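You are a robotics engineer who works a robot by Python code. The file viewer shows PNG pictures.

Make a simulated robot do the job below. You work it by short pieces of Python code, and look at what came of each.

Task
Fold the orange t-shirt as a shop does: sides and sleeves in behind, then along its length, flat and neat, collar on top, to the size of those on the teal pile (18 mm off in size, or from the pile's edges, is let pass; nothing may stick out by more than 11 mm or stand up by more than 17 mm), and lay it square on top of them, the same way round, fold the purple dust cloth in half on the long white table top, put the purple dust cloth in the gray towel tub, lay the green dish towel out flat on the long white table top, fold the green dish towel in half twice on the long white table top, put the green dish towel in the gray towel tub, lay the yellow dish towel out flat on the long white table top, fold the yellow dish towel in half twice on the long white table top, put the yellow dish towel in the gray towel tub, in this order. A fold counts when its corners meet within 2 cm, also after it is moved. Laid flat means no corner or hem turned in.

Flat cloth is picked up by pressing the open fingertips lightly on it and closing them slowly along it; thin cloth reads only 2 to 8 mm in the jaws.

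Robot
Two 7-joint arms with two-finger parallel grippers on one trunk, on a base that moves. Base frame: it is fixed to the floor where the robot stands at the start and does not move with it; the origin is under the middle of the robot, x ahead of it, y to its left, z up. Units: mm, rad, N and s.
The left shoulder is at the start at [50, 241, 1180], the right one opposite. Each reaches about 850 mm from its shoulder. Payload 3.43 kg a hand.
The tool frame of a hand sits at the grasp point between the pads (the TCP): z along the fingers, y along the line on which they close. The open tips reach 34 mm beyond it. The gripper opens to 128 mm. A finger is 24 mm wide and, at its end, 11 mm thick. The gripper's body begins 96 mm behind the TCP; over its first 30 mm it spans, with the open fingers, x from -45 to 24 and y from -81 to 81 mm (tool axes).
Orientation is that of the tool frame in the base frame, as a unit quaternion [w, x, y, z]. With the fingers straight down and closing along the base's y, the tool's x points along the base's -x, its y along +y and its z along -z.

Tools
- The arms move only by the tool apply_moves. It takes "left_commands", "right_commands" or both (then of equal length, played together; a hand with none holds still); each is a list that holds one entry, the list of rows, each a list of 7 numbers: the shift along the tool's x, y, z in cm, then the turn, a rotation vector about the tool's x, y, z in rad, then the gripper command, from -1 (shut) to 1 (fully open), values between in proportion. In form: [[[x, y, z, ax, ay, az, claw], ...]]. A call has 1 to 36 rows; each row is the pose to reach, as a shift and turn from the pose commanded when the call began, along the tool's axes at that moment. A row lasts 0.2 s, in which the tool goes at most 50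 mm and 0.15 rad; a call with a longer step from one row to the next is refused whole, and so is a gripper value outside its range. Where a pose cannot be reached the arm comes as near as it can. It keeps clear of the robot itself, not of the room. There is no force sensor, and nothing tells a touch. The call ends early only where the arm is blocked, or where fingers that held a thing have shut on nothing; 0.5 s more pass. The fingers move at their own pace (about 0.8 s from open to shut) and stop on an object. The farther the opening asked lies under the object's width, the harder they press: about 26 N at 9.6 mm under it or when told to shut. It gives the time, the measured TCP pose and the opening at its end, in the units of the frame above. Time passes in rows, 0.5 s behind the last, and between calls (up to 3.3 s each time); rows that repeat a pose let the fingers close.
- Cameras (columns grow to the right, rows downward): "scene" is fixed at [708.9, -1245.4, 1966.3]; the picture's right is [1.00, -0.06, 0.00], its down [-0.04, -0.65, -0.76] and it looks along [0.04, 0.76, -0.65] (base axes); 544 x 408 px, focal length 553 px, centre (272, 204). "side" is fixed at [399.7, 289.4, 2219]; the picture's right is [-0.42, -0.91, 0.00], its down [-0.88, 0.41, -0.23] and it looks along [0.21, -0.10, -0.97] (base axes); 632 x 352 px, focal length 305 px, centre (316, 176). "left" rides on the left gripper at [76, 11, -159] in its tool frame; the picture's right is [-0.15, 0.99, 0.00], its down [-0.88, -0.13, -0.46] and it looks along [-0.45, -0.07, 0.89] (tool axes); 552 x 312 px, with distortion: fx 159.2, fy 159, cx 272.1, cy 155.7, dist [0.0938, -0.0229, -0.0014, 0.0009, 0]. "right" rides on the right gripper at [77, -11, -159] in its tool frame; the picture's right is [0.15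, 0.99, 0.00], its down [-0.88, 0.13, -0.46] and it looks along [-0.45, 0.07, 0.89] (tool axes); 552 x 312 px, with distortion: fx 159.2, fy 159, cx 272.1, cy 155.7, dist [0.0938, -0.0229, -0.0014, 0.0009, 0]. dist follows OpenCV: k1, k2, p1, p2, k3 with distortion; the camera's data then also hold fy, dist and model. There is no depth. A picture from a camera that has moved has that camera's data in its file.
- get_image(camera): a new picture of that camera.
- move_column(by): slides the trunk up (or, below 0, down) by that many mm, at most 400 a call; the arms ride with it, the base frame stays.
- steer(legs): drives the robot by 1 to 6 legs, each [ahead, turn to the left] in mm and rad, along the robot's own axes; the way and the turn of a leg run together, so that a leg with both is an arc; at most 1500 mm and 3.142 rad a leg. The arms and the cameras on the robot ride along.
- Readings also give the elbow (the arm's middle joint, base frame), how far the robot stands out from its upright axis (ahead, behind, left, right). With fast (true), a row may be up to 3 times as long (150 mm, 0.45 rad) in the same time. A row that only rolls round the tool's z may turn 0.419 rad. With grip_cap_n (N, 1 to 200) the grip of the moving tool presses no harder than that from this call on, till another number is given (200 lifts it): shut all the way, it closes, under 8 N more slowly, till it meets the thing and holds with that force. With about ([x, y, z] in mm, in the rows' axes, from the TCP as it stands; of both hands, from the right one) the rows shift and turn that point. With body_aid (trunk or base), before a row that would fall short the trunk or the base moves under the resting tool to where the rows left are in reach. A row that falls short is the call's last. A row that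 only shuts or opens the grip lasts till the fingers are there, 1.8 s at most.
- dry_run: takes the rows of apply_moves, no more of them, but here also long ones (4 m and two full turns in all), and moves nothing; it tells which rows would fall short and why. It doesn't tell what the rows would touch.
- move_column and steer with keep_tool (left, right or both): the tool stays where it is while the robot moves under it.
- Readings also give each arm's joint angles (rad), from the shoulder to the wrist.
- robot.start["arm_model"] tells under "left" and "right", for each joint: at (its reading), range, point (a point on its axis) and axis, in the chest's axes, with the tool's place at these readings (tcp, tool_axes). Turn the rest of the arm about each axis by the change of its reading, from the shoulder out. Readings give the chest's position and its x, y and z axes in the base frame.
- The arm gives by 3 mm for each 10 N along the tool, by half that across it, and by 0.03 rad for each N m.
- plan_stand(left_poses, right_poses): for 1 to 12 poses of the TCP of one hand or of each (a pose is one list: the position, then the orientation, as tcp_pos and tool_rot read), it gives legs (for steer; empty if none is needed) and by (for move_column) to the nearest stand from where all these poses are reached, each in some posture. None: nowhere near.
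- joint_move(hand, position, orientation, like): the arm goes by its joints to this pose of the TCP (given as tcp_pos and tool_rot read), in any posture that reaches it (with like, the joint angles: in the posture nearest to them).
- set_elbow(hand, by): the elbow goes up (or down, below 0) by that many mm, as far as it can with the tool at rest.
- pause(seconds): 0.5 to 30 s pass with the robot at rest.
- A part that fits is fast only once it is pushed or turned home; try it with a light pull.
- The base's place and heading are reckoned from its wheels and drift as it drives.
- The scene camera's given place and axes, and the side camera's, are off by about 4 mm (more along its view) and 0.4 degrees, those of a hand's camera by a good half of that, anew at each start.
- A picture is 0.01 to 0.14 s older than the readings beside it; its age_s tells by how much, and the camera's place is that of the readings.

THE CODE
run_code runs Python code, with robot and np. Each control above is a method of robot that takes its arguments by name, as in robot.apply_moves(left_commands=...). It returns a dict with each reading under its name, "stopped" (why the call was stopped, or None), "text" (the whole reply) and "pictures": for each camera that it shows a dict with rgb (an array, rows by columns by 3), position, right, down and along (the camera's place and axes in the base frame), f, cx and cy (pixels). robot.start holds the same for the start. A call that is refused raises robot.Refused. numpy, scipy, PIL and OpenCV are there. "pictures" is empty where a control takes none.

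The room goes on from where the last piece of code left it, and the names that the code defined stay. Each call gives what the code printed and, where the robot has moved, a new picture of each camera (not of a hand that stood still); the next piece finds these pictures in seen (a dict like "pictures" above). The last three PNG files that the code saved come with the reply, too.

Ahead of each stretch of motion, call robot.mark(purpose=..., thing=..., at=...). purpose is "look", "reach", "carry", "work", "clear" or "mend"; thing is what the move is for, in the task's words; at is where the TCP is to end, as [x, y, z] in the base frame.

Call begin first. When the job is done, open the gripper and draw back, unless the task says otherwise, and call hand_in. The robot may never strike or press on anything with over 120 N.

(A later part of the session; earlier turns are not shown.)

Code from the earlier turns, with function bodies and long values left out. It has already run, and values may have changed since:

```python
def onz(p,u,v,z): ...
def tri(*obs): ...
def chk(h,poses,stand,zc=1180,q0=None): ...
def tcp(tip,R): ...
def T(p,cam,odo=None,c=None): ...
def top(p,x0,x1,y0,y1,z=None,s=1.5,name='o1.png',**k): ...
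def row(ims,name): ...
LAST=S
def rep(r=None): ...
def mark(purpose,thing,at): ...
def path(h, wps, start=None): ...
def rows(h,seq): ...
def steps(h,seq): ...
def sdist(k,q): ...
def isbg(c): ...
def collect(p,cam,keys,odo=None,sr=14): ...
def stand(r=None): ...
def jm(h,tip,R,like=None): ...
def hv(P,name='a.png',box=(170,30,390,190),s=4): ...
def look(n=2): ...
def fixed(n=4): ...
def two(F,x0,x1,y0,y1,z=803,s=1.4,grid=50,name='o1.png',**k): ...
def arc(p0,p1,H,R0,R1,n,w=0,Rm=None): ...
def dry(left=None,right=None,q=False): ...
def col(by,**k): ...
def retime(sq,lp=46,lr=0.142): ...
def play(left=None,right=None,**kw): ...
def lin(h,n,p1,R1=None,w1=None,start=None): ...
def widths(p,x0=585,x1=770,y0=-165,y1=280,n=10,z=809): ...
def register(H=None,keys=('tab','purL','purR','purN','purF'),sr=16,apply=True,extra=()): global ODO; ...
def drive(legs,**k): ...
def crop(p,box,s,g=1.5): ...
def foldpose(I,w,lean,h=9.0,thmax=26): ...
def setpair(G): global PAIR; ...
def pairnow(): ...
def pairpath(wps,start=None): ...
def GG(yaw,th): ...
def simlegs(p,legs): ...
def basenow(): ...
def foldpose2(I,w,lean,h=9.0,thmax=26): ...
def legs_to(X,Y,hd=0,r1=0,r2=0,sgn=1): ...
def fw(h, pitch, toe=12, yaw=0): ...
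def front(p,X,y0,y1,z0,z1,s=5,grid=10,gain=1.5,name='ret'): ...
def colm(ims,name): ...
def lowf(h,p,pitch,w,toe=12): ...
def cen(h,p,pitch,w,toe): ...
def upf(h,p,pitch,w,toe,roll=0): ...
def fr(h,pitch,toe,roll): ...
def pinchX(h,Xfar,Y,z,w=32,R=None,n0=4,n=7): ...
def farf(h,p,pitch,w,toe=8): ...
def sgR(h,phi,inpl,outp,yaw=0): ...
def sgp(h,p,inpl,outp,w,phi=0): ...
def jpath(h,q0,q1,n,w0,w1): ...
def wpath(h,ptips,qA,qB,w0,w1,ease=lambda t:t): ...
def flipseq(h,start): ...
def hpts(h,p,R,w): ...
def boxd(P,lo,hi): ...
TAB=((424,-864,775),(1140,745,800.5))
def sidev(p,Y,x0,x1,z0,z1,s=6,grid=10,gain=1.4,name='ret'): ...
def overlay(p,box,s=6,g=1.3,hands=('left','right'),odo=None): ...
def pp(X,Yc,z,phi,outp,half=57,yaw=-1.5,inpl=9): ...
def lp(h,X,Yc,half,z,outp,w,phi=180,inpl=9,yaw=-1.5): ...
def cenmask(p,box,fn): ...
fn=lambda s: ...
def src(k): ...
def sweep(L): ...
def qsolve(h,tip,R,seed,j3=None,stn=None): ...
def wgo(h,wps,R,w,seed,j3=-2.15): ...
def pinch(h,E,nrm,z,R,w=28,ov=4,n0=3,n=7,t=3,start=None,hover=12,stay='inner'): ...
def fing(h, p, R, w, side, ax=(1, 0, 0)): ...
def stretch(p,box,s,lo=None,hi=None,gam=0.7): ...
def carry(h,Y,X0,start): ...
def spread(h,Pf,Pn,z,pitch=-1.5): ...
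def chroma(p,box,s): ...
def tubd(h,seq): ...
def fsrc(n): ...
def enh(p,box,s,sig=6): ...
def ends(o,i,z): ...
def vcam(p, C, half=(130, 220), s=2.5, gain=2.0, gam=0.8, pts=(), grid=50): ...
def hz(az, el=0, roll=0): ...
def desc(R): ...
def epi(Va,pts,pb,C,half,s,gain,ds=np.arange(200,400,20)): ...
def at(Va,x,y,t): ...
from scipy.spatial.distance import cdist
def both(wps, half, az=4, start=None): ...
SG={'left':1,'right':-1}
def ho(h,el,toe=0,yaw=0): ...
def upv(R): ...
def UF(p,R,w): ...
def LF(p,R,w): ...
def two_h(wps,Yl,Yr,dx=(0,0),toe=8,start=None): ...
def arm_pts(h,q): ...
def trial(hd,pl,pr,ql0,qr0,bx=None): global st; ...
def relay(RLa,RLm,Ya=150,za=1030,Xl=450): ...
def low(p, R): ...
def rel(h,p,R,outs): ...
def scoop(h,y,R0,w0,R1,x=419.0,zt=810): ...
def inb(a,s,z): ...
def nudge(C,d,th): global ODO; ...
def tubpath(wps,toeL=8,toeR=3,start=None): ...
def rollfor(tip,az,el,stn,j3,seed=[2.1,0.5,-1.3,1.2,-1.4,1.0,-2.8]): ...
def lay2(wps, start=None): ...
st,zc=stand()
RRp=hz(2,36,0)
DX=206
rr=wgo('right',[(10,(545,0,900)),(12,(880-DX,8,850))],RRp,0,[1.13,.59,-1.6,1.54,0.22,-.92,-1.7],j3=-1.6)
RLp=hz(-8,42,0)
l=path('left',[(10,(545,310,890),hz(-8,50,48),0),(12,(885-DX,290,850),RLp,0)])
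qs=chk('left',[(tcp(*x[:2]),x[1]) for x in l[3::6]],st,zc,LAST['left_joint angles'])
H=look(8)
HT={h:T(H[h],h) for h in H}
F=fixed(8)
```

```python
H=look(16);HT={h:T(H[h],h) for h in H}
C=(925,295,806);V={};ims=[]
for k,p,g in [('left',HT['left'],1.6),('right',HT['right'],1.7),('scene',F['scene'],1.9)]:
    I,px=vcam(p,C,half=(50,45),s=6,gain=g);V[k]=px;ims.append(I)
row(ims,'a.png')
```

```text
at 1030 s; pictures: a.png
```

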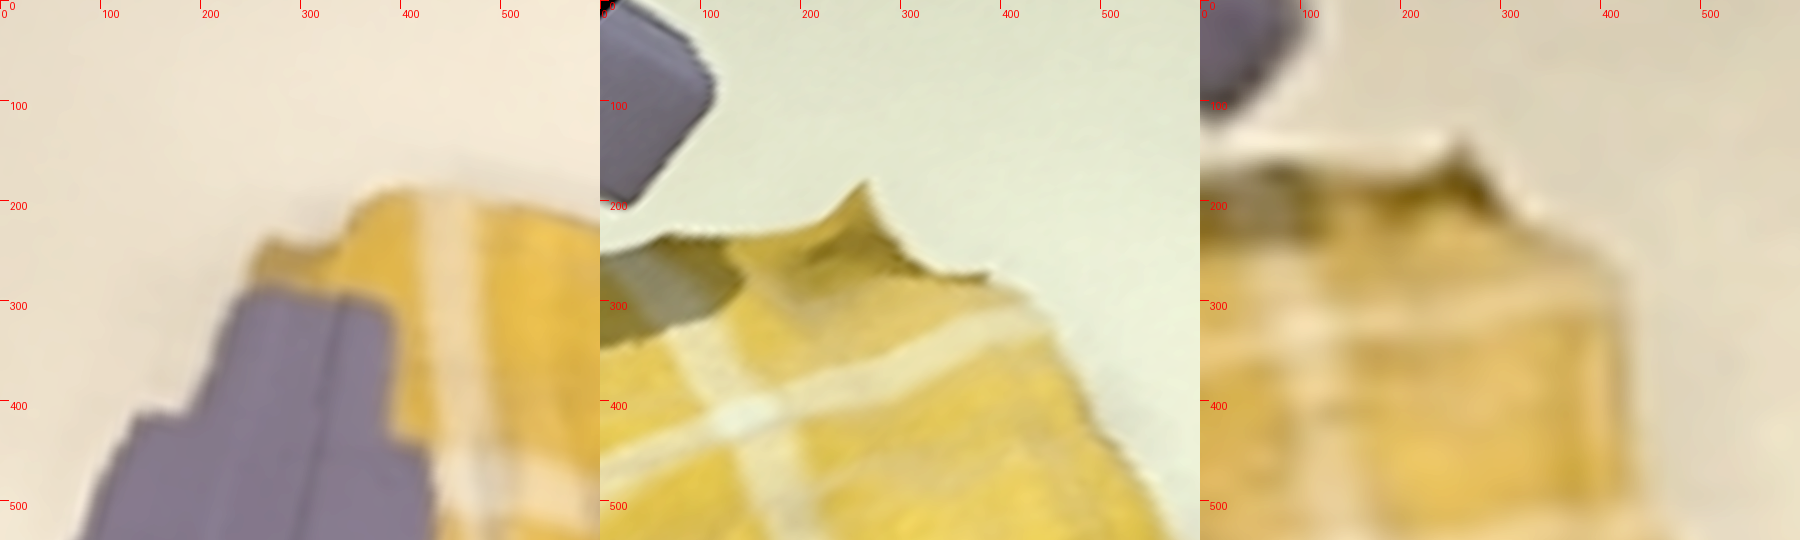

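```python
print(tri(V['left'](268,240),V['right'](265,182)))
print(tri(V['left'](345,238),V['right'](330,273)),tri(V['left'](385,190),V['right'](425,293)))
print([onz(*V['right'](*q),802).round() for q in[(200,230),(100,235),(330,273),(425,293)]])
row([top(HT['right'],860,1000,230,370,z=802,s=6,name='ret',grid=10,gain=1.6),top(F['side'],860,1000,230,370,z=802,s=6,name='ret',grid=10,gain=1.6)],'a.png')
```

```text
(array([921.355, 300.103, 821.709]), [0.0, 0.0])
(array([927.46 , 287.581, 809.879]), [1.1, 1.1]) (array([940.633, 280.112, 805.312]), [0.4, 0.4])
[array([919., 319., 802.]), array([903., 326., 802.]), array([932., 297., 802.]), array([943., 284., 802.])]
at 1030 s; pictures: a.png
```

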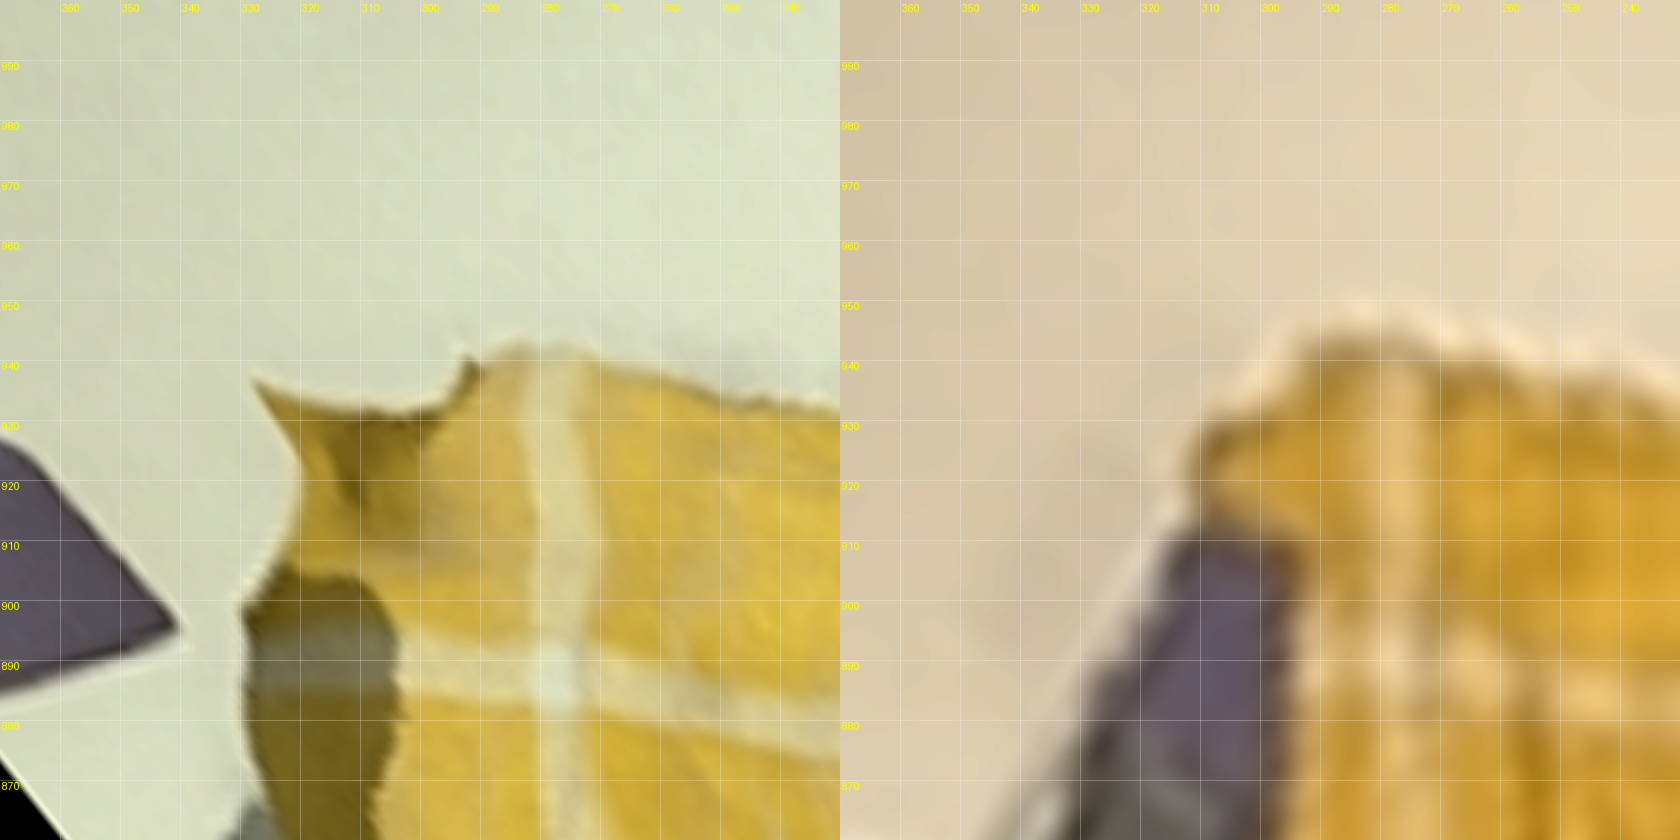

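```python
RL=hz(-8,42,0);RR=hz(2,36,0)
l=path('left',[(4,low((893,283,807),RL),RL,0),(4,low((922,300,804.2),RL),RL,0),(2,low((931,307,803),RL),RL,0),(2,low((932,307.5,800.3),RL),RL,0)])
rr=path('right',[(8,low((889,-7,812),RR),RR,0),(4,low((890,-8,800.3),RR),RR,0)])
l+=[l[-1]];rr+=[rr[-1]]
l+=lin('left',6,low((947,310,800.3),RL),RL,0,start=l[-1]);rr+=lin('right',6,low((920,-8,800.3),RR),RR,0,start=rr[-1])
l+=[l[-1]];rr+=[rr[-1]]
l+=path('left',[(2,low((947,310,815),RL),RL,0),(4,(905,300,870),RL,0)],start=l[-1]);rr+=path('right',[(2,low((920,-8,815),RR),RR,0),(4,(880,0,870),RR,0)],start=rr[-1])
assert dry(l,rr)
mark('mend','yellow dish towel far corners',tcp(low((947,310,800.3),RL),RL))
play(l,rr)
H=look(8);HT={h:T(H[h],h) for h in H};F=fixed(8)
two(F,380,1020,-60,420,z=802,s=1.5,name='a.png',gain=1.7)
row([vcam(HT['right'],(940,300,806),half=(60,50),s=6,gain=1.7)[0],vcam(HT['left'],(935,-15,806),half=(60,50),s=6,gain=1.7)[0]],'b.png')
```

```text
left steps (np.float64(23.2), 0.003) right steps (np.float64(22.2), 0.002) every row is in reach
t 1036.1 stopped None | base [200. 169.] 0.2 chest z 1212.6
  left tip [905.1 299.5 870.5] err [ 0.1 -0.5  0.5] w 0.0 q [ 0.9   0.44 -1.05  1.41 -2.75  1.    0.79] elb [ 483.  527. 1042.]
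  right tip [879.1   0.4 869.6] err [-0.9  0.4 -0.4] w 0.0 q [ 1.16  0.65 -1.59  1.6   0.26 -0.94 -1.73] elb [ 490. -241. 1109.]
at 1036 s; pictures: scene, right, left, side, a.png, b.png
```

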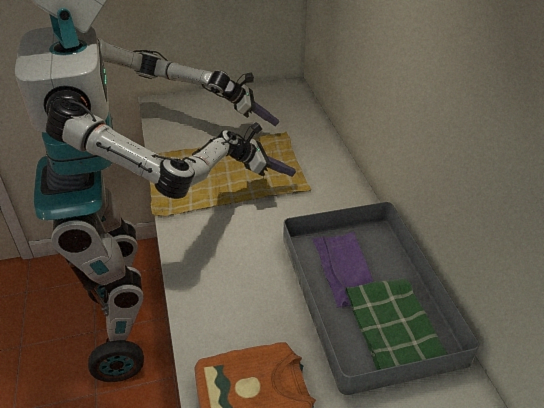

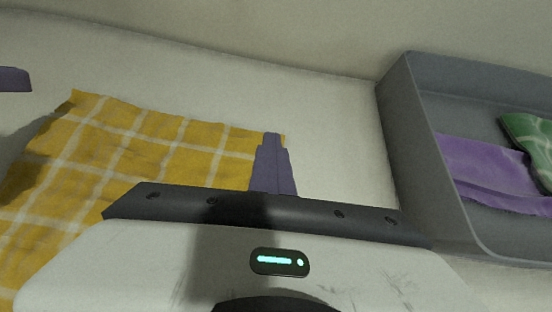

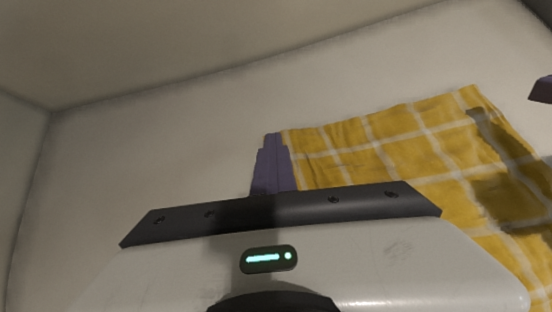

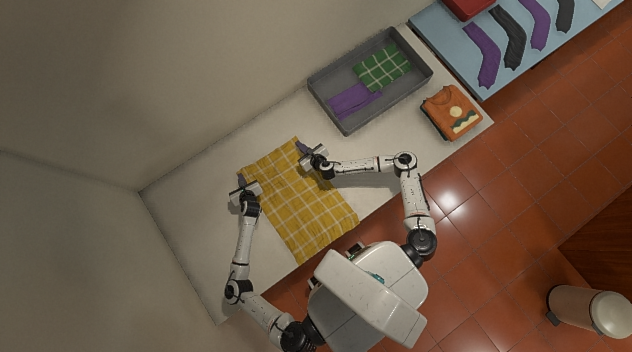

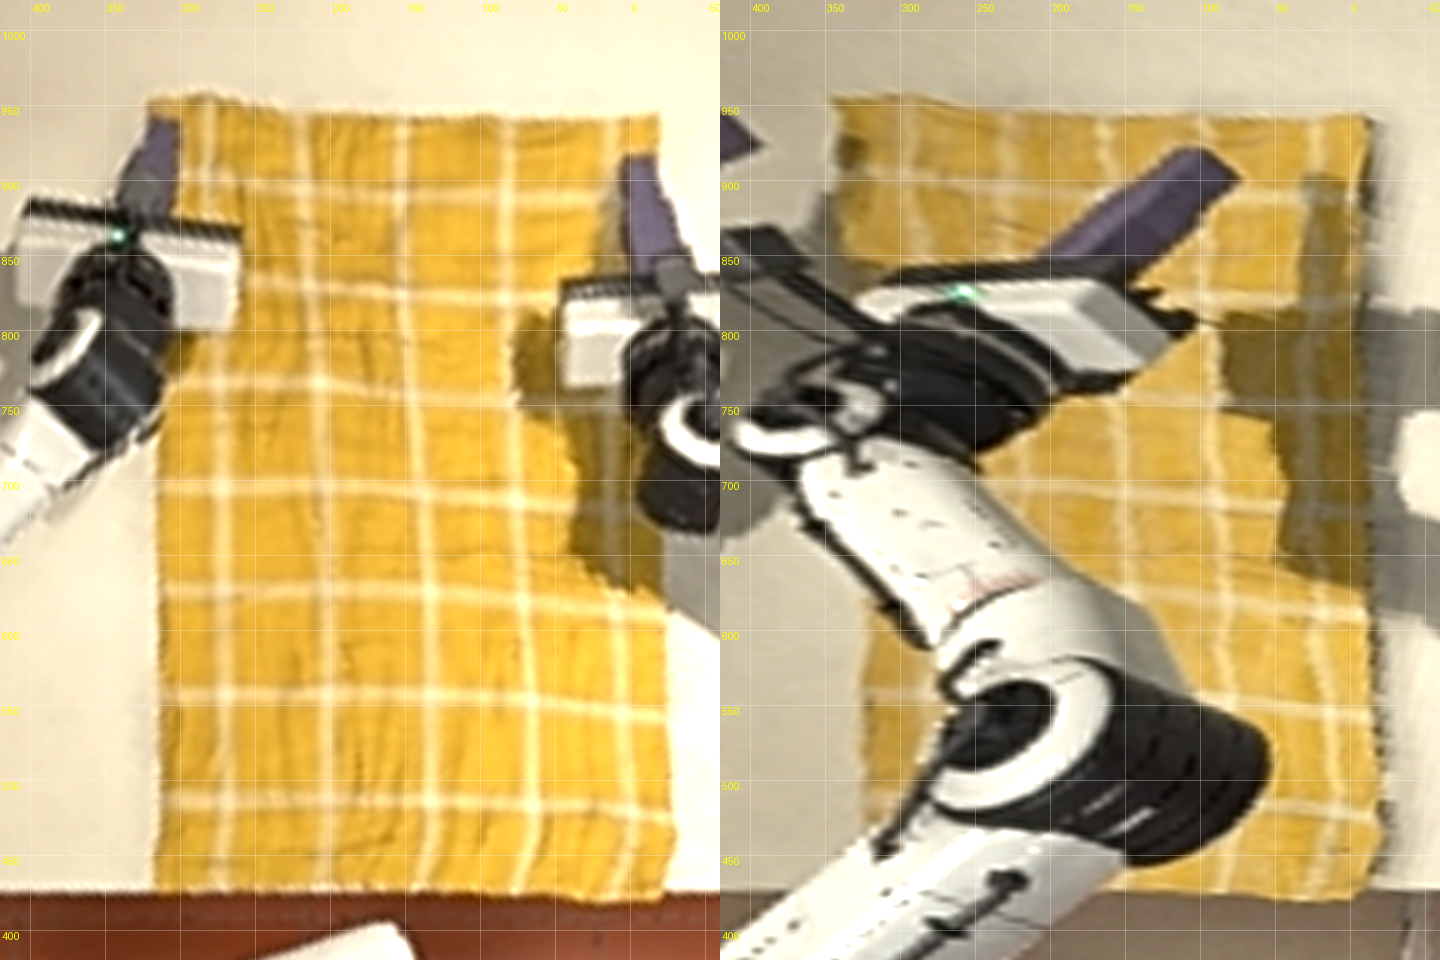

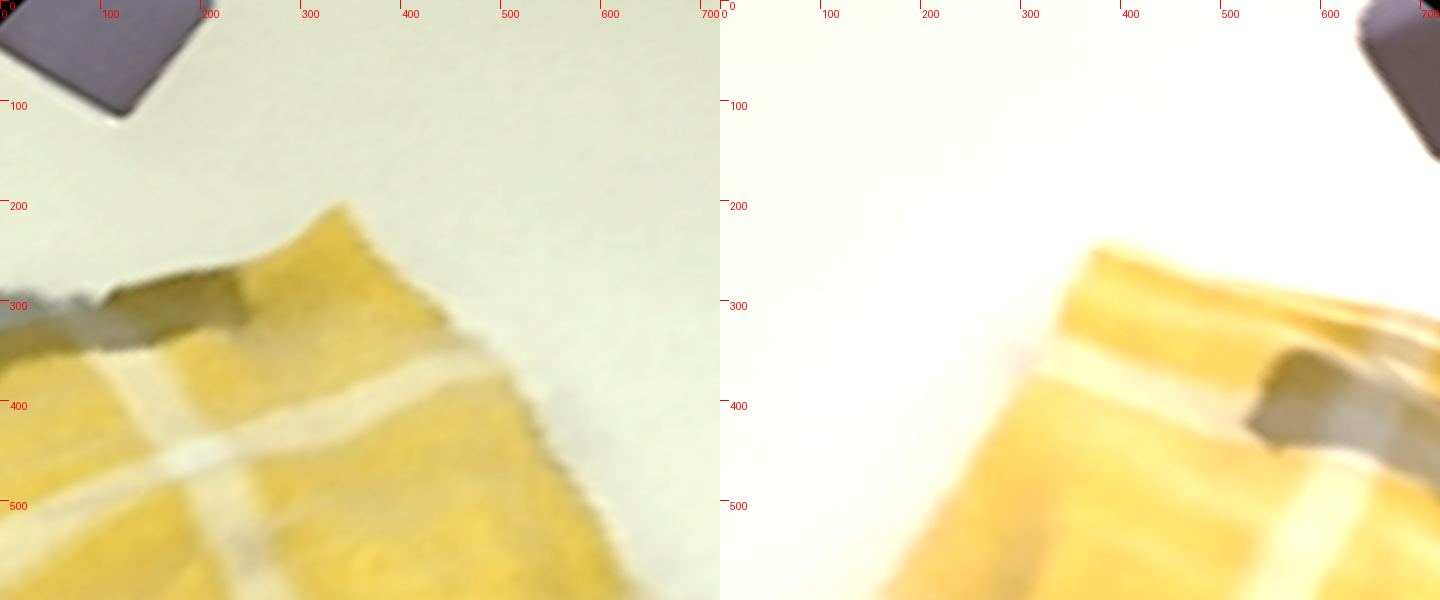

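```python
mark('reach','yellow dish towel near corners',(400,300,820))
r=drive([[-222,-0.003]])
st,zc=stand()
RE={'left':ho('left',30,10),'right':ho('right',30,10)}
S={}
for h,Y,hem,Ym in(('left',300,426,265),('right',-10,424,-10)):
    hov=UF((hem+26,Y,880),RE[h],90)
    S[h]=wgo(h,[(9,(570,Ym,905)),(10,hov[0])],RE[h],90,[0.7,1.05,-1.7,2.,-.7,-.95,.3],j3=-1.7)
    print(h,[round(boxd(hpts(h,*x),*TAB)) for x in S[h]],[desc(x[1]).round().tolist() for x in S[h][1::3]])
    _=chk(h,[(tcp(*x[:2]),x[1]) for x in S[h][2::3]],st,zc,LAST[h+'_joint angles'])
print(min(round(cdist(hpts('left',*a),hpts('right',*b_)).min()) for a,b_ in zip(S['left'],S['right'])))
print(dry(S['left'],S['right']))
```

```text
t 1038.0 stopped None | base [-18. 172.] -0.1 chest z 1212.6
  left tip [686.1 295.4 870.6] err [0. 0. 0.] w 0.0 q [ 0.9   0.44 -1.05  1.41 -2.75  1.    0.79] elb [ 265.  526. 1042.]
  right tip [659.3  -4.  870. ] err [0. 0. 0.] w 0.0 q [ 1.16  0.65 -1.59  1.6   0.26 -0.94 -1.73] elb [ 270. -243. 1109.]
left target q [ 0.73  0.87 -1.7   2.26 -0.43 -1.28  0.07] 0.0
left [62, 64, 67, 71, 74, 77, 78, 64, 50, 37, 26, 36, 36, 26, 16, 7, 2, 10, 14] [[-18.0, 40.0, -6.0], [-37.0, 33.0, -22.0], [-46.0, 20.0, -42.0], [-40.0, 9.0, -64.0], [-26.0, 12.0, -84.0], [-15.0, 24.0, -91.0]]
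left [641. 299. 901.] err 0.0 0.0 q [ 0.86  0.59 -1.03  1.51 -2.5   0.77  0.65] elb [ 242.  568. 1046.]
left [596. 293. 913.] err 0.0 0.0 q [ 0.77  0.77 -1.03  1.62 -2.09  0.46  0.45] elb [ 203.  612. 1050.]
left [547. 288. 914.] err 0.1 0.0 q [ 0.8   0.93 -1.33  1.72 -1.67 -0.06  0.45] elb [ 181.  645. 1076.]
left [492. 293. 896.] err 0.0 0.0 q [ 0.41  0.92 -1.13  1.89 -1.2  -0.35  0.17] elb [ 122.  646. 1031.]
left [436. 302. 873.] err 0.0 0.0 q [ 0.3   0.92 -1.21  2.11 -0.79 -0.76 -0.  ] elb [ 100.  645. 1022.]
left [403. 309. 859.] err 0.0 0.0 q [ 0.29  0.87 -1.23  2.24 -0.52 -1.08 -0.16] elb [ 101.  634. 1009.]
right target q [ 0.73  1.04 -1.7   2.29 -0.47 -1.14  0.12] 0.0
right [61, 63, 67, 71, 75, 78, 80, 80, 78, 73, 65, 54, 43, 31, 19, 9, 8, 13, 16] [[2.0, 35.0, 5.0], [4.0, 31.0, 18.0], [6.0, 28.0, 34.0], [8.0, 27.0, 51.0], [9.0, 28.0, 69.0], [10.0, 30.0, 84.0]]
right [616.  -6. 898.] err 0.0 0.0 q [ 1.1   0.7  -1.54  1.7   0.17 -0.97 -1.56] elb [ 255. -256. 1100.]
right [579. -10. 913.] err 0.0 0.0 q [ 1.    0.8  -1.46  1.88  0.05 -1.   -1.32] elb [ 226. -281. 1090.]
right [540. -14. 921.] err 0.0 0.0 q [ 0.86  0.89 -1.38  2.04 -0.08 -1.03 -1.03] elb [ 193. -301. 1077.]
right [492. -16. 907.] err 0.0 0.0 q [ 0.67  0.95 -1.31  2.16 -0.22 -1.04 -0.71] elb [ 157. -314. 1063.]
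right [437. -18. 880.] err 0.0 0.0 q [ 0.48  1.01 -1.27  2.25 -0.34 -1.04 -0.39] elb [ 120. -324. 1054.]
right [402. -19. 860.] err 0.0 0.0 q [ 0.34  1.03 -1.25  2.29 -0.44 -1.05 -0.15] elb [  96. -328. 1048.]
162
left steps (np.float64(21.8), 0.164) right steps (np.float64(20.7), 0.103) every row is in reach
True
at 1038 s; pictures: scene, right, left, side
```

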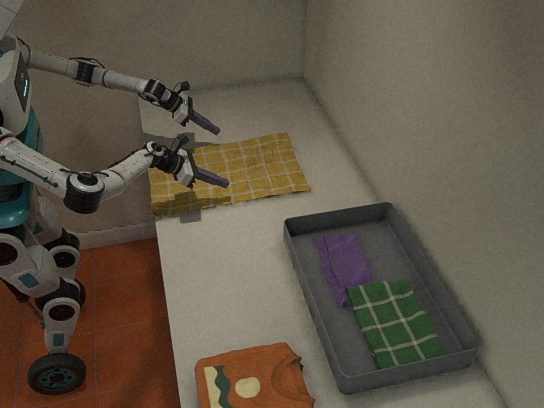

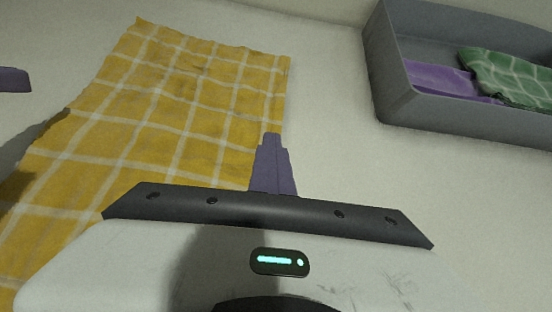

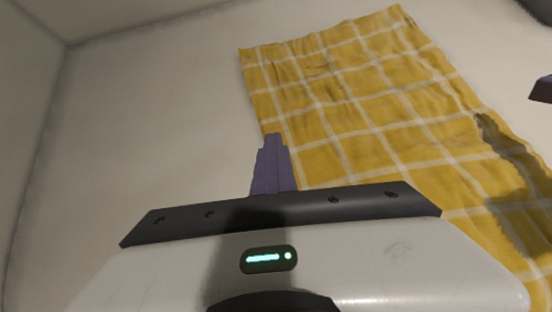

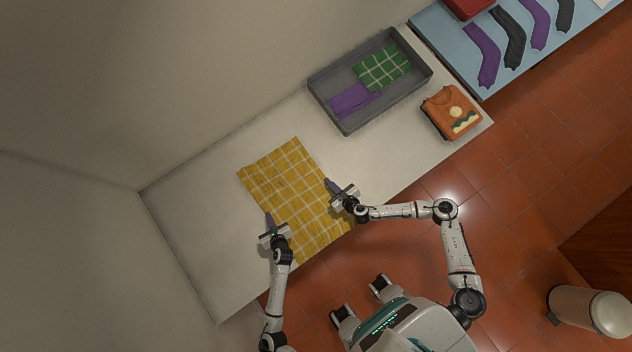

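```python
S={}
for h,Y,hem,Ym in(('left',300,426,275),('right',-10,424,-10)):
    hov=UF((hem+26,Y,885),RE[h],90)
    S[h]=wgo(h,[(9,(555,Ym,915)),(6,(455,hov[0][1]*0.75+Ym*0.25,890)),(4,hov[0])],RE[h],90,[0.7,1.05,-1.7,2.,-.7,-.95,.3],j3=-1.7)
    print(h,[round(boxd(hpts(h,*x),*TAB)) for x in S[h]])
qs=chk('left',[(tcp(*x[:2]),x[1]) for x in S['left'][8::3]],st,zc,LAST['left_joint angles'])
assert min(boxd(hpts(h,*x),*TAB) for h in S for x in S[h])>15
assert dry(S['left'],S['right'])
play(S['left'],S['right'])
H=look(8);HT={h:T(H[h],h) for h in H};F=fixed(8)
row([top(HT['left'],400,520,240,380,z=801.5,s=5,name='ret',grid=10,gain=1.7),top(HT['right'],400,520,-80,60,z=801.5,s=5,name='ret',grid=10,gain=1.5)],'b.png')
two(F,380,1020,-60,420,z=802,s=1.5,name='a.png',gain=1.7)
```

```text
left target q [ 0.74  0.88 -1.7   2.27 -0.42 -1.29  0.06] 0.0
left [62, 65, 70, 75, 80, 84, 86, 74, 60, 48, 43, 57, 56, 50, 42, 31, 16, 15, 16]
right target q [ 0.74  1.05 -1.7   2.3  -0.46 -1.15  0.11] 0.0
right [61, 64, 69, 75, 81, 85, 89, 90, 88, 84, 77, 70, 62, 54, 45, 33, 21, 18, 18]
left [532. 299. 924.] err 0.0 0.0 q [ 0.72  0.98 -1.23  1.79 -2.   -0.02  0.74] elb [ 162.  656. 1075.]
left [473. 304. 912.] err 0.0 0.0 q [-0.13  0.62 -0.37  1.99 -2.16  0.19  0.79] elb [ 19. 583. 955.]
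left [425. 309. 899.] err 0.0 0.0 q [-0.45  0.04 -0.08  2.21 -2.57  0.55  0.97] elb [-83. 420. 924.]
left [403. 310. 867.] err 9.1 0.06 q [-0.53 -0.37 -0.03  2.27 -2.84  0.75  0.93] elb [-96. 296. 953.]
Traceback (most recent call last):
  File "code438", line 7, in <module>
    assert min(boxd(hpts(h,*x),*TAB) for h in S for x in S[h])>15
           ^^^^^^^^^^^^^^^^^^^^^^^^^^^^^^^^^^^^^^^^^^^^^^^^^^^^^^
AssertionError
at 1038 s; pictures: none, as the robot has not moved
```

```python
qs=chk('left',[(tcp(*x[:2]),x[1]) for x in S['left']],st,zc,LAST['left_joint angles']) if False else None
assert dry(S['left'],S['right'])
play(S['left'],S['right'])
H=look(8);HT={h:T(H[h],h) for h in H};F=fixed(8)
row([top(HT['left'],400,520,240,380,z=801.5,s=5,name='ret',grid=10,gain=1.7),top(HT['right'],400,520,-80,60,z=801.5,s=5,name='ret',grid=10,gain=1.5)],'b.png')
two(F,380,1020,-60,420,z=802,s=1.5,name='a.png',gain=1.7)
```

```text
left steps (np.float64(21.5), 0.168) right steps (np.float64(19.6), 0.105) every row is in reach
t 1043.2 stopped None | base [-22. 169.] -0.1 chest z 1212.4
  left tip [430.5 304.5 845.6] err [ 0.7  0.6 -0.4] w 89.8 q [ 0.22  0.83 -1.13  2.27 -0.45 -1.12 -0.28] elb [ 90. 626. 997.]
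  right tip [429.  -13.9 846.2] err [1.1 0.  0.2] w 90.0 q [ 0.35  1.03 -1.27  2.3  -0.46 -1.06 -0.08] elb [  96. -329. 1050.]
at 1043 s; pictures: scene, right, left, side, b.png, a.png
```

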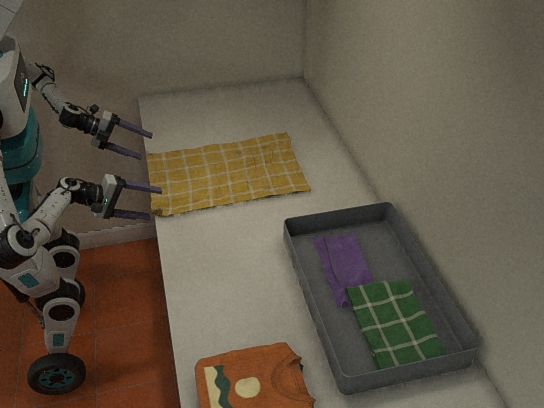

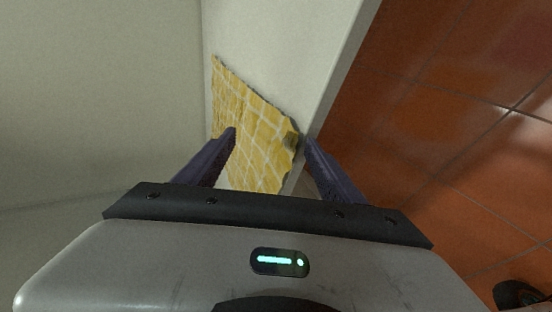

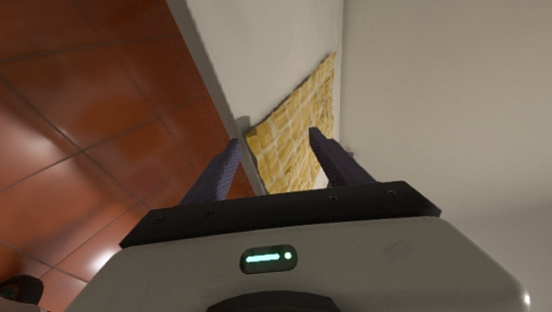

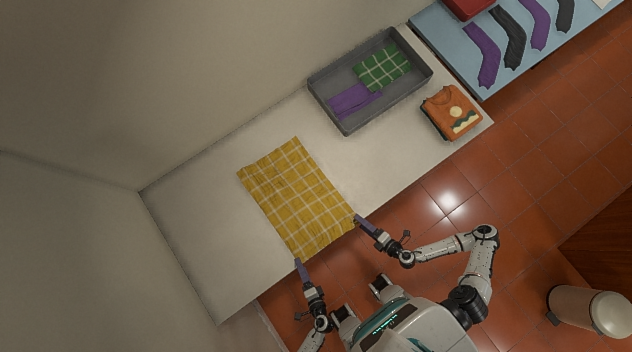

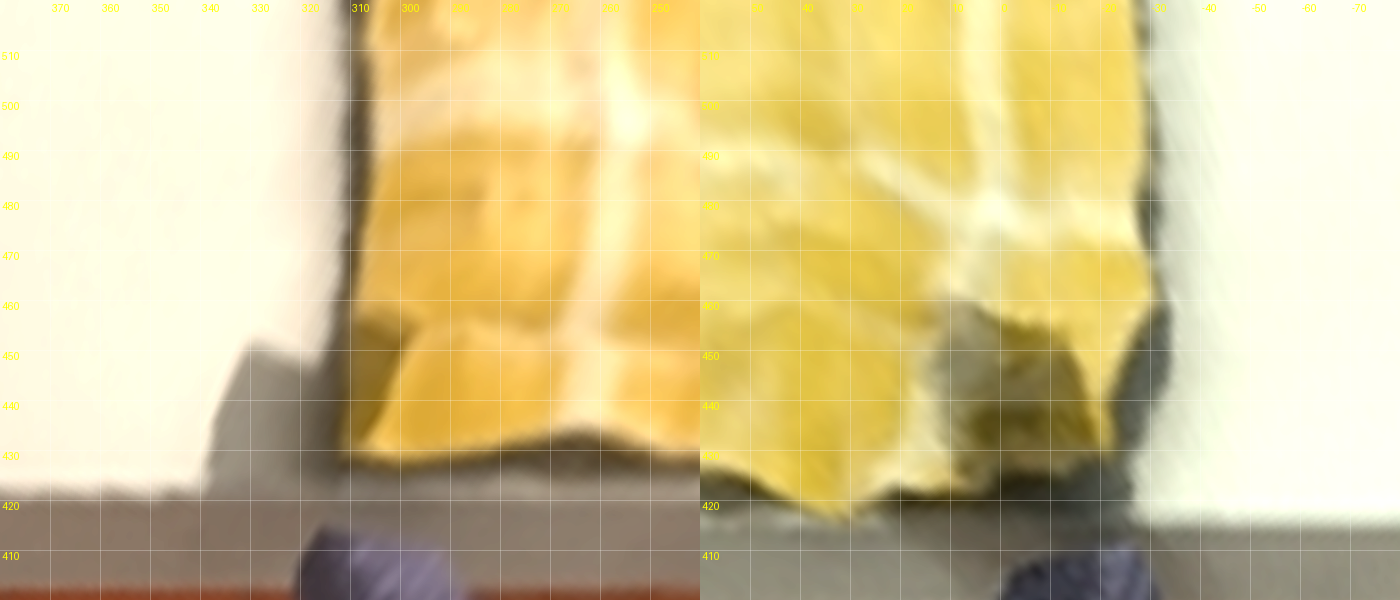

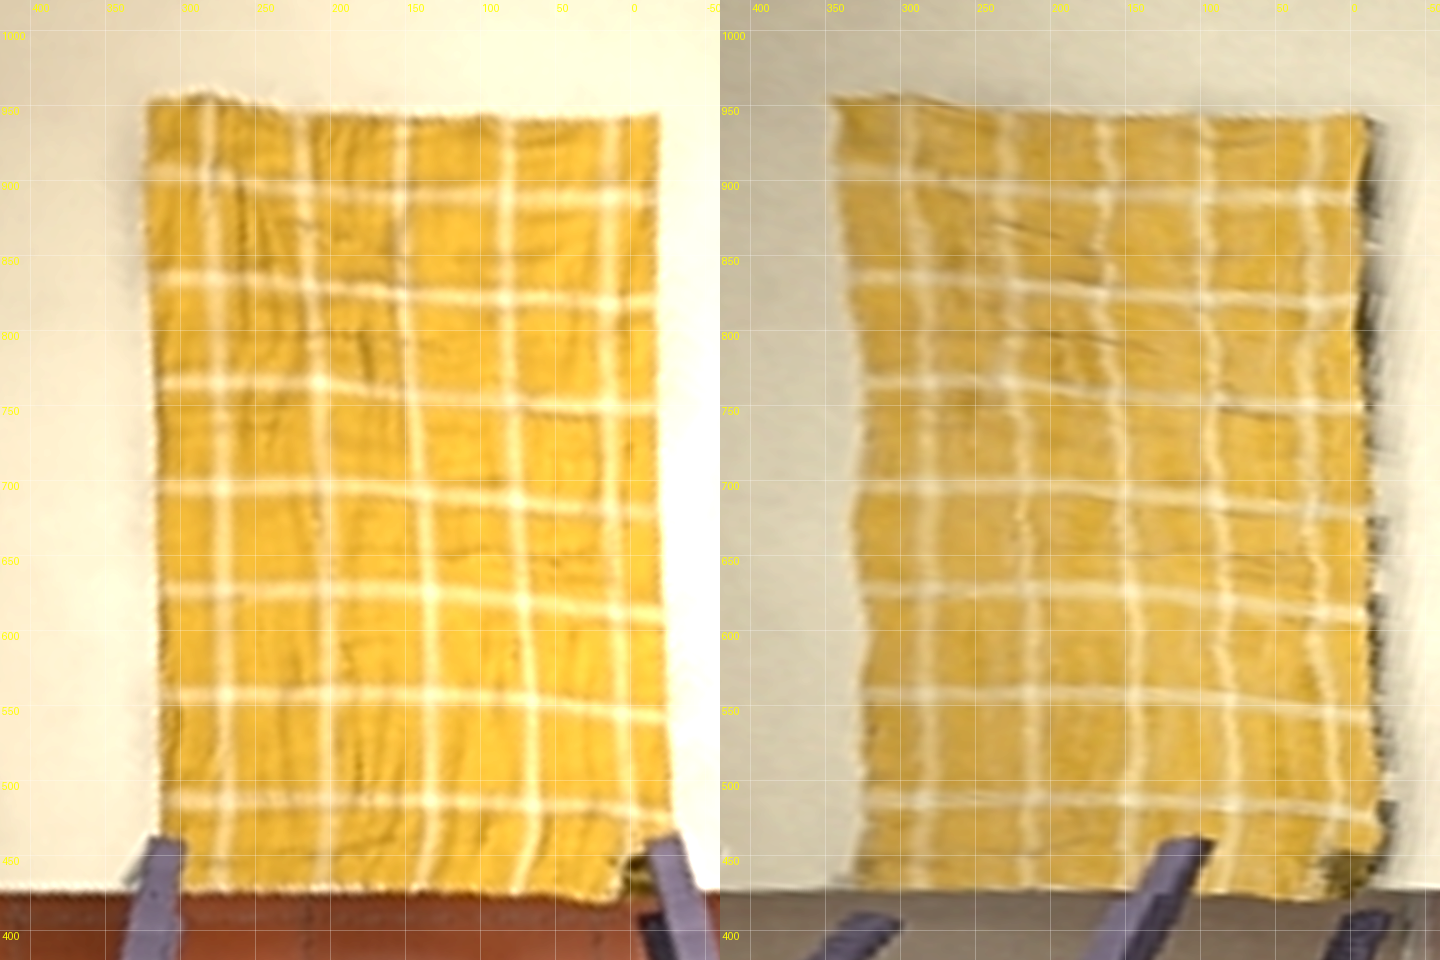

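```python
row([top(HT['left'],395,455,320,560,z=800.5,s=3.5,name='ret',grid=10,gain=1.3),top(HT['right'],395,455,-270,-30,z=800.5,s=3.5,name='ret',grid=10,gain=1.1)],'a.png')
nudge((424,350),(0.8,3),0.0145)
HT={h:T(H[h],h) for h in H}
row([top(HT['left'],400,500,250,390,z=801,s=6,name='ret',grid=10,gain=1.5),top(HT['right'],400,500,-90,50,z=801,s=6,name='ret',grid=10,gain=1.3)],'b.png');rep()
```

```text
t 1043.2 stopped None | base [-18. 165.] 0.7 chest z 1212.4
  left tip [432.  307.6 845.6] err [ 0.7  0.6 -0.4] w 89.8 q [ 0.22  0.83 -1.13  2.27 -0.45 -1.12 -0.28] elb [ 87. 624. 997.]
  right tip [435.1 -10.7 846.2] err [1.1 0.1 0.2] w 90.0 q [ 0.35  1.03 -1.27  2.3  -0.46 -1.06 -0.08] elb [ 107. -331. 1050.]
at 1043 s; pictures: a.png, b.png
```

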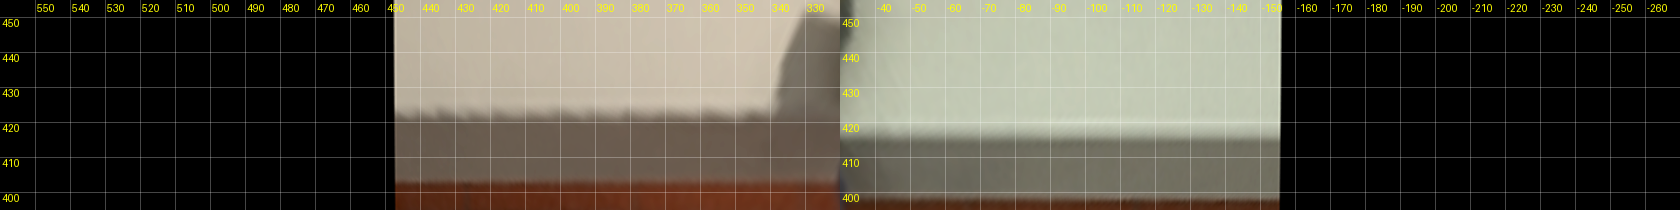

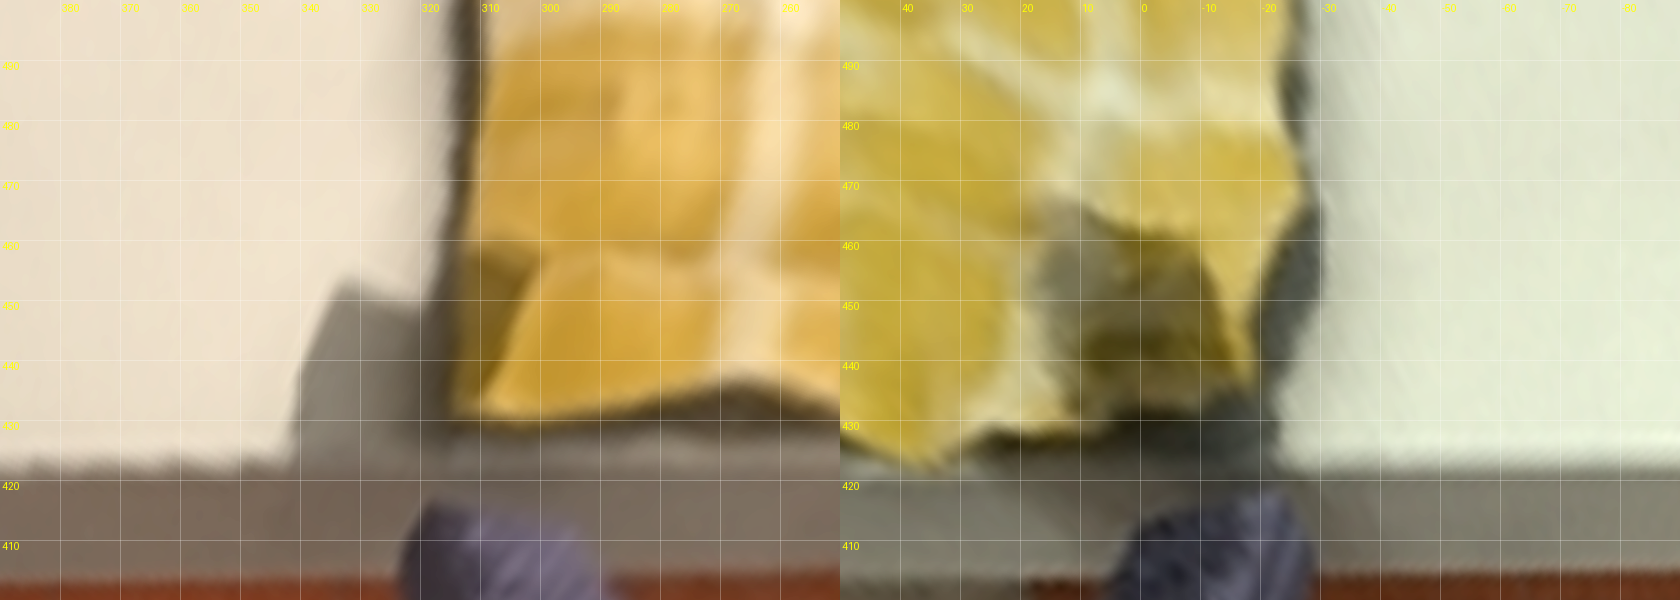

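```python
nudge((424,150),(1.2,0),0)
S={}
for h,Y,X0 in(('left',302,454),('right',-8,452)):
    R=RE[h];R1=ho(h,22,10)
    S[h]=path(h,[(4,*UF((X0,Y,812),R,90)),(2,*UF((X0,Y,800.6),R,90))])
    S[h]+=lin(h,5,*UF((427,Y,800.6),R,90),start=S[h][-1]);S[h]+=[S[h][-1]]
    S[h]+=path(h,[(2,*UF((428,Y,821),R,82)),(5,*LF((416,Y+SG[h]*2,778),R1,58))],start=S[h][-1])
    print(h,[round(float(boxd(hpts(h,*x),*TAB)),1) for x in S[h]])
assert dry(S['left'],S['right'])
mark('reach','yellow dish towel near corners',(395,305,820))
play(S['left'],S['right'])
H=look(8);HT={h:T(H[h],h) for h in H};F=fixed(6)
row([stretch(H[h],(200,70,350,190),5.5,3,140) for h in H],'a.png')
row([top(F['side'],380,500,250,370,z=801.5,s=4.5,name='ret',grid=10,gain=1.7),top(F['side'],380,500,-70,50,z=801.5,s=4.5,name='ret',grid=10,gain=1.6),sidev(F['scene'],-22,380,470,765,850,s=6.5,gain=2.2)],'b.png')
```

```text
left [11.9, 12.0, 27.5, 11.5, 3.7, 0.1, 0.1, 0.1, 0.1, 0.1, 0.1, 0.1, 8.7, 20.5, 24.8, 24.6, 15.6, 8.9, 5.9]
right [9.6, 11.5, 27.5, 11.5, 3.7, 0.1, 0.1, 0.1, 0.1, 0.1, 0.1, 0.1, 8.7, 20.5, 24.8, 24.6, 15.6, 8.9, 5.9]
left steps (np.float64(24.6), 0.041) right steps (np.float64(24.7), 0.041) every row is in reach
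t 1047.5 stopped None | base [-17. 165.] 0.7 chest z 1213.1
  left tip [427.7 302.  805. ] err [ 1.  -0.1  0.1] w 58.0 q [ 0.09  0.77 -1.16  2.07 -0.85 -0.97 -0.04] elb [ 61. 611. 980.]
  right tip [428.3  -8.6 805.3] err [ 1.6 -0.5  0.4] w 58.3 q [ 0.18  0.94 -1.27  2.1  -0.88 -1.    0.15] elb [  83. -313. 1018.]
at 1047 s; pictures: scene, right, left, side, a.png, b.png
```

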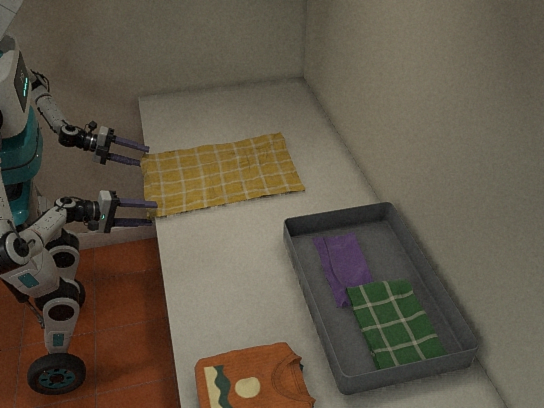

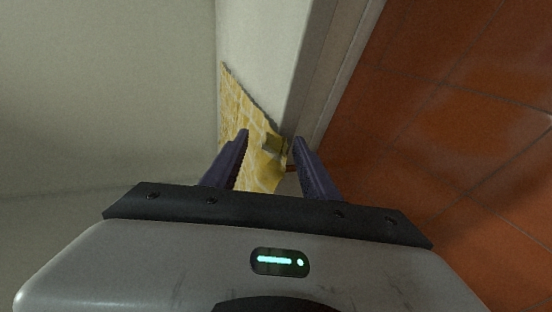

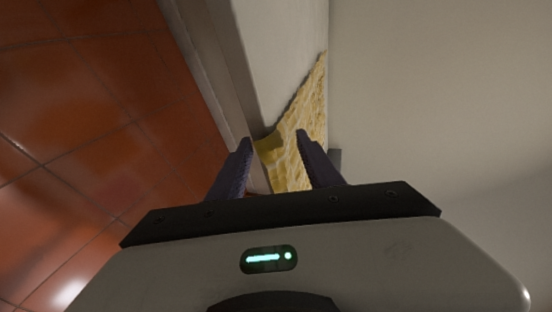

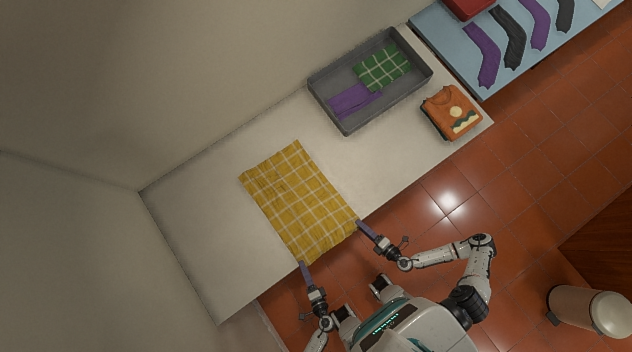

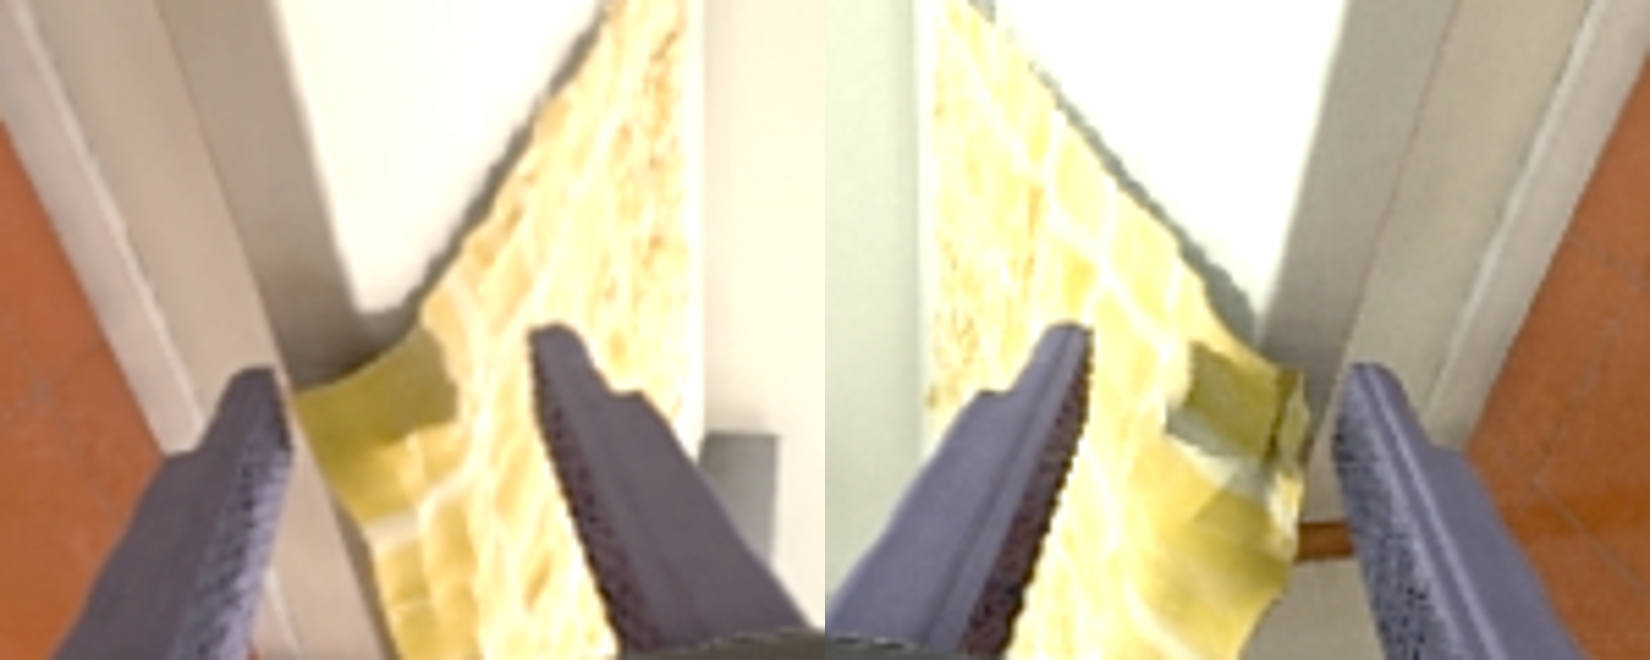

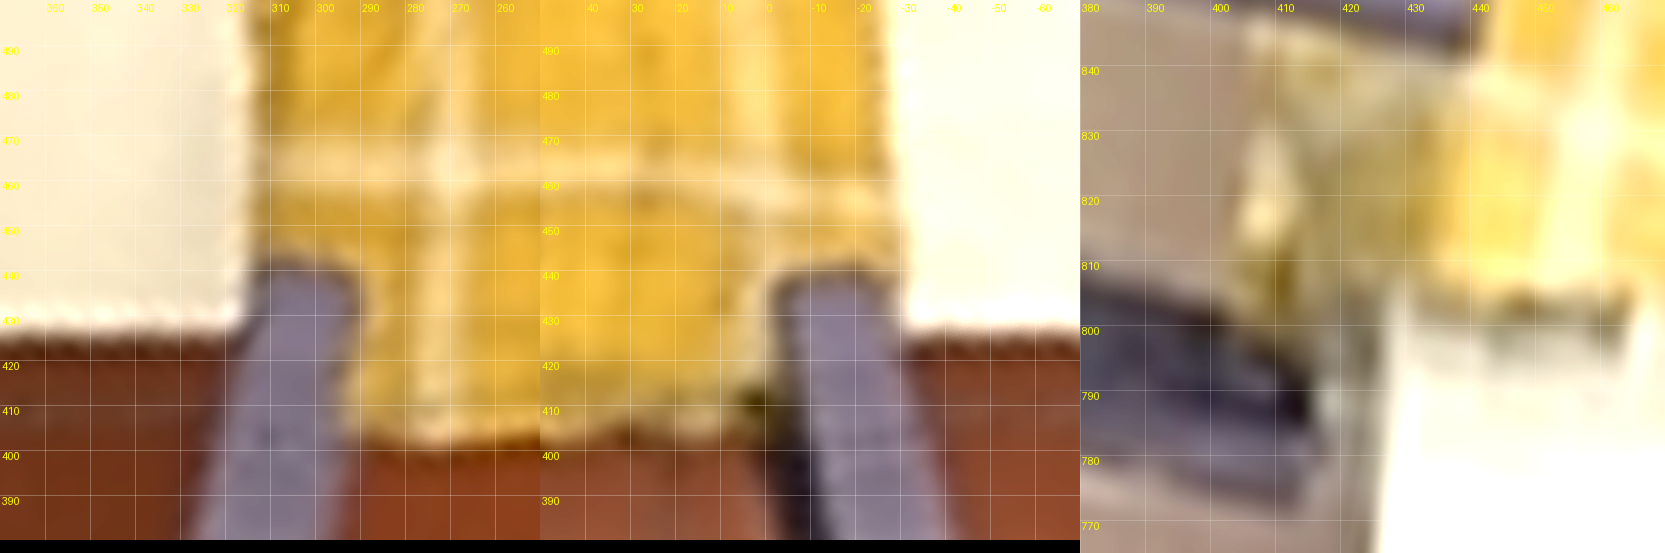

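```python
S={}
for h,Y in(('left',303),('right',-10)):
    R1=ho(h,22,10);x=418.5
    s=path(h,[(1,*LF((x,Y,783),R1,52)),(2,*LF((x,Y,796),R1,42)),(3,*LF((x,Y,809),R1,32)),(2,*LF((425,Y,814),R1,24))])
    p=s[-1][0];a=LF((426,Y,814.5),R1,14);b=LF((426,Y,815),R1,2)
    S[h]=s+[(p,R1,14),(a[0],R1,0),(b[0],R1,0),(b[0],R1,0),(b[0],R1,0)]
    print(h,[round(float(boxd(hpts(h,*x),*TAB)),1) for x in S[h]])
assert dry(S['left'],S['right'])
play(S['left'],S['right'])
H=look(8);HT={h:T(H[h],h) for h in H};F=fixed(6)
row([stretch(H[h],(225,95,325,175),8,3,140) for h in H],'a.png')
row([top(F['side'],380,500,250,370,z=812,s=4.5,name='ret',grid=10,gain=1.7),top(F['side'],380,500,-70,50,z=812,s=4.5,name='ret',grid=10,gain=1.6),sidev(F['scene'],-22,380,470,765,850,s=6.5,gain=2.2)],'b.png')
```

```text
left [3.4, 3.2, 3.4, 3.6, 6.3, 7.5, 4.4, 3.4, 7.9, 10.3, 5.2, 5.2, 5.2]
right [3.4, 3.2, 3.4, 3.6, 6.3, 7.5, 4.4, 3.4, 7.9, 10.3, 5.2, 5.2, 5.2]
left steps (np.float64(5.5), 0.0) right steps (np.float64(5.5), 0.0) every row is in reach
t 1051.0 stopped None | base [-17. 165.] 0.7 chest z 1212.7
  left tip [427.2 303.4 815.7] err [ 0.9  0.5 -0.2] w 1.9 q [ 0.11  0.79 -1.17  2.11 -0.82 -1.   -0.05] elb [ 64. 615. 984.]
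  right tip [427.6 -10.5 816.1] err [ 1.2 -0.6  0.2] w 1.9 q [ 0.2   0.96 -1.29  2.14 -0.85 -1.02  0.14] elb [  87. -318. 1025.]
at 1051 s; pictures: scene, right, left, side, a.png, b.png
```

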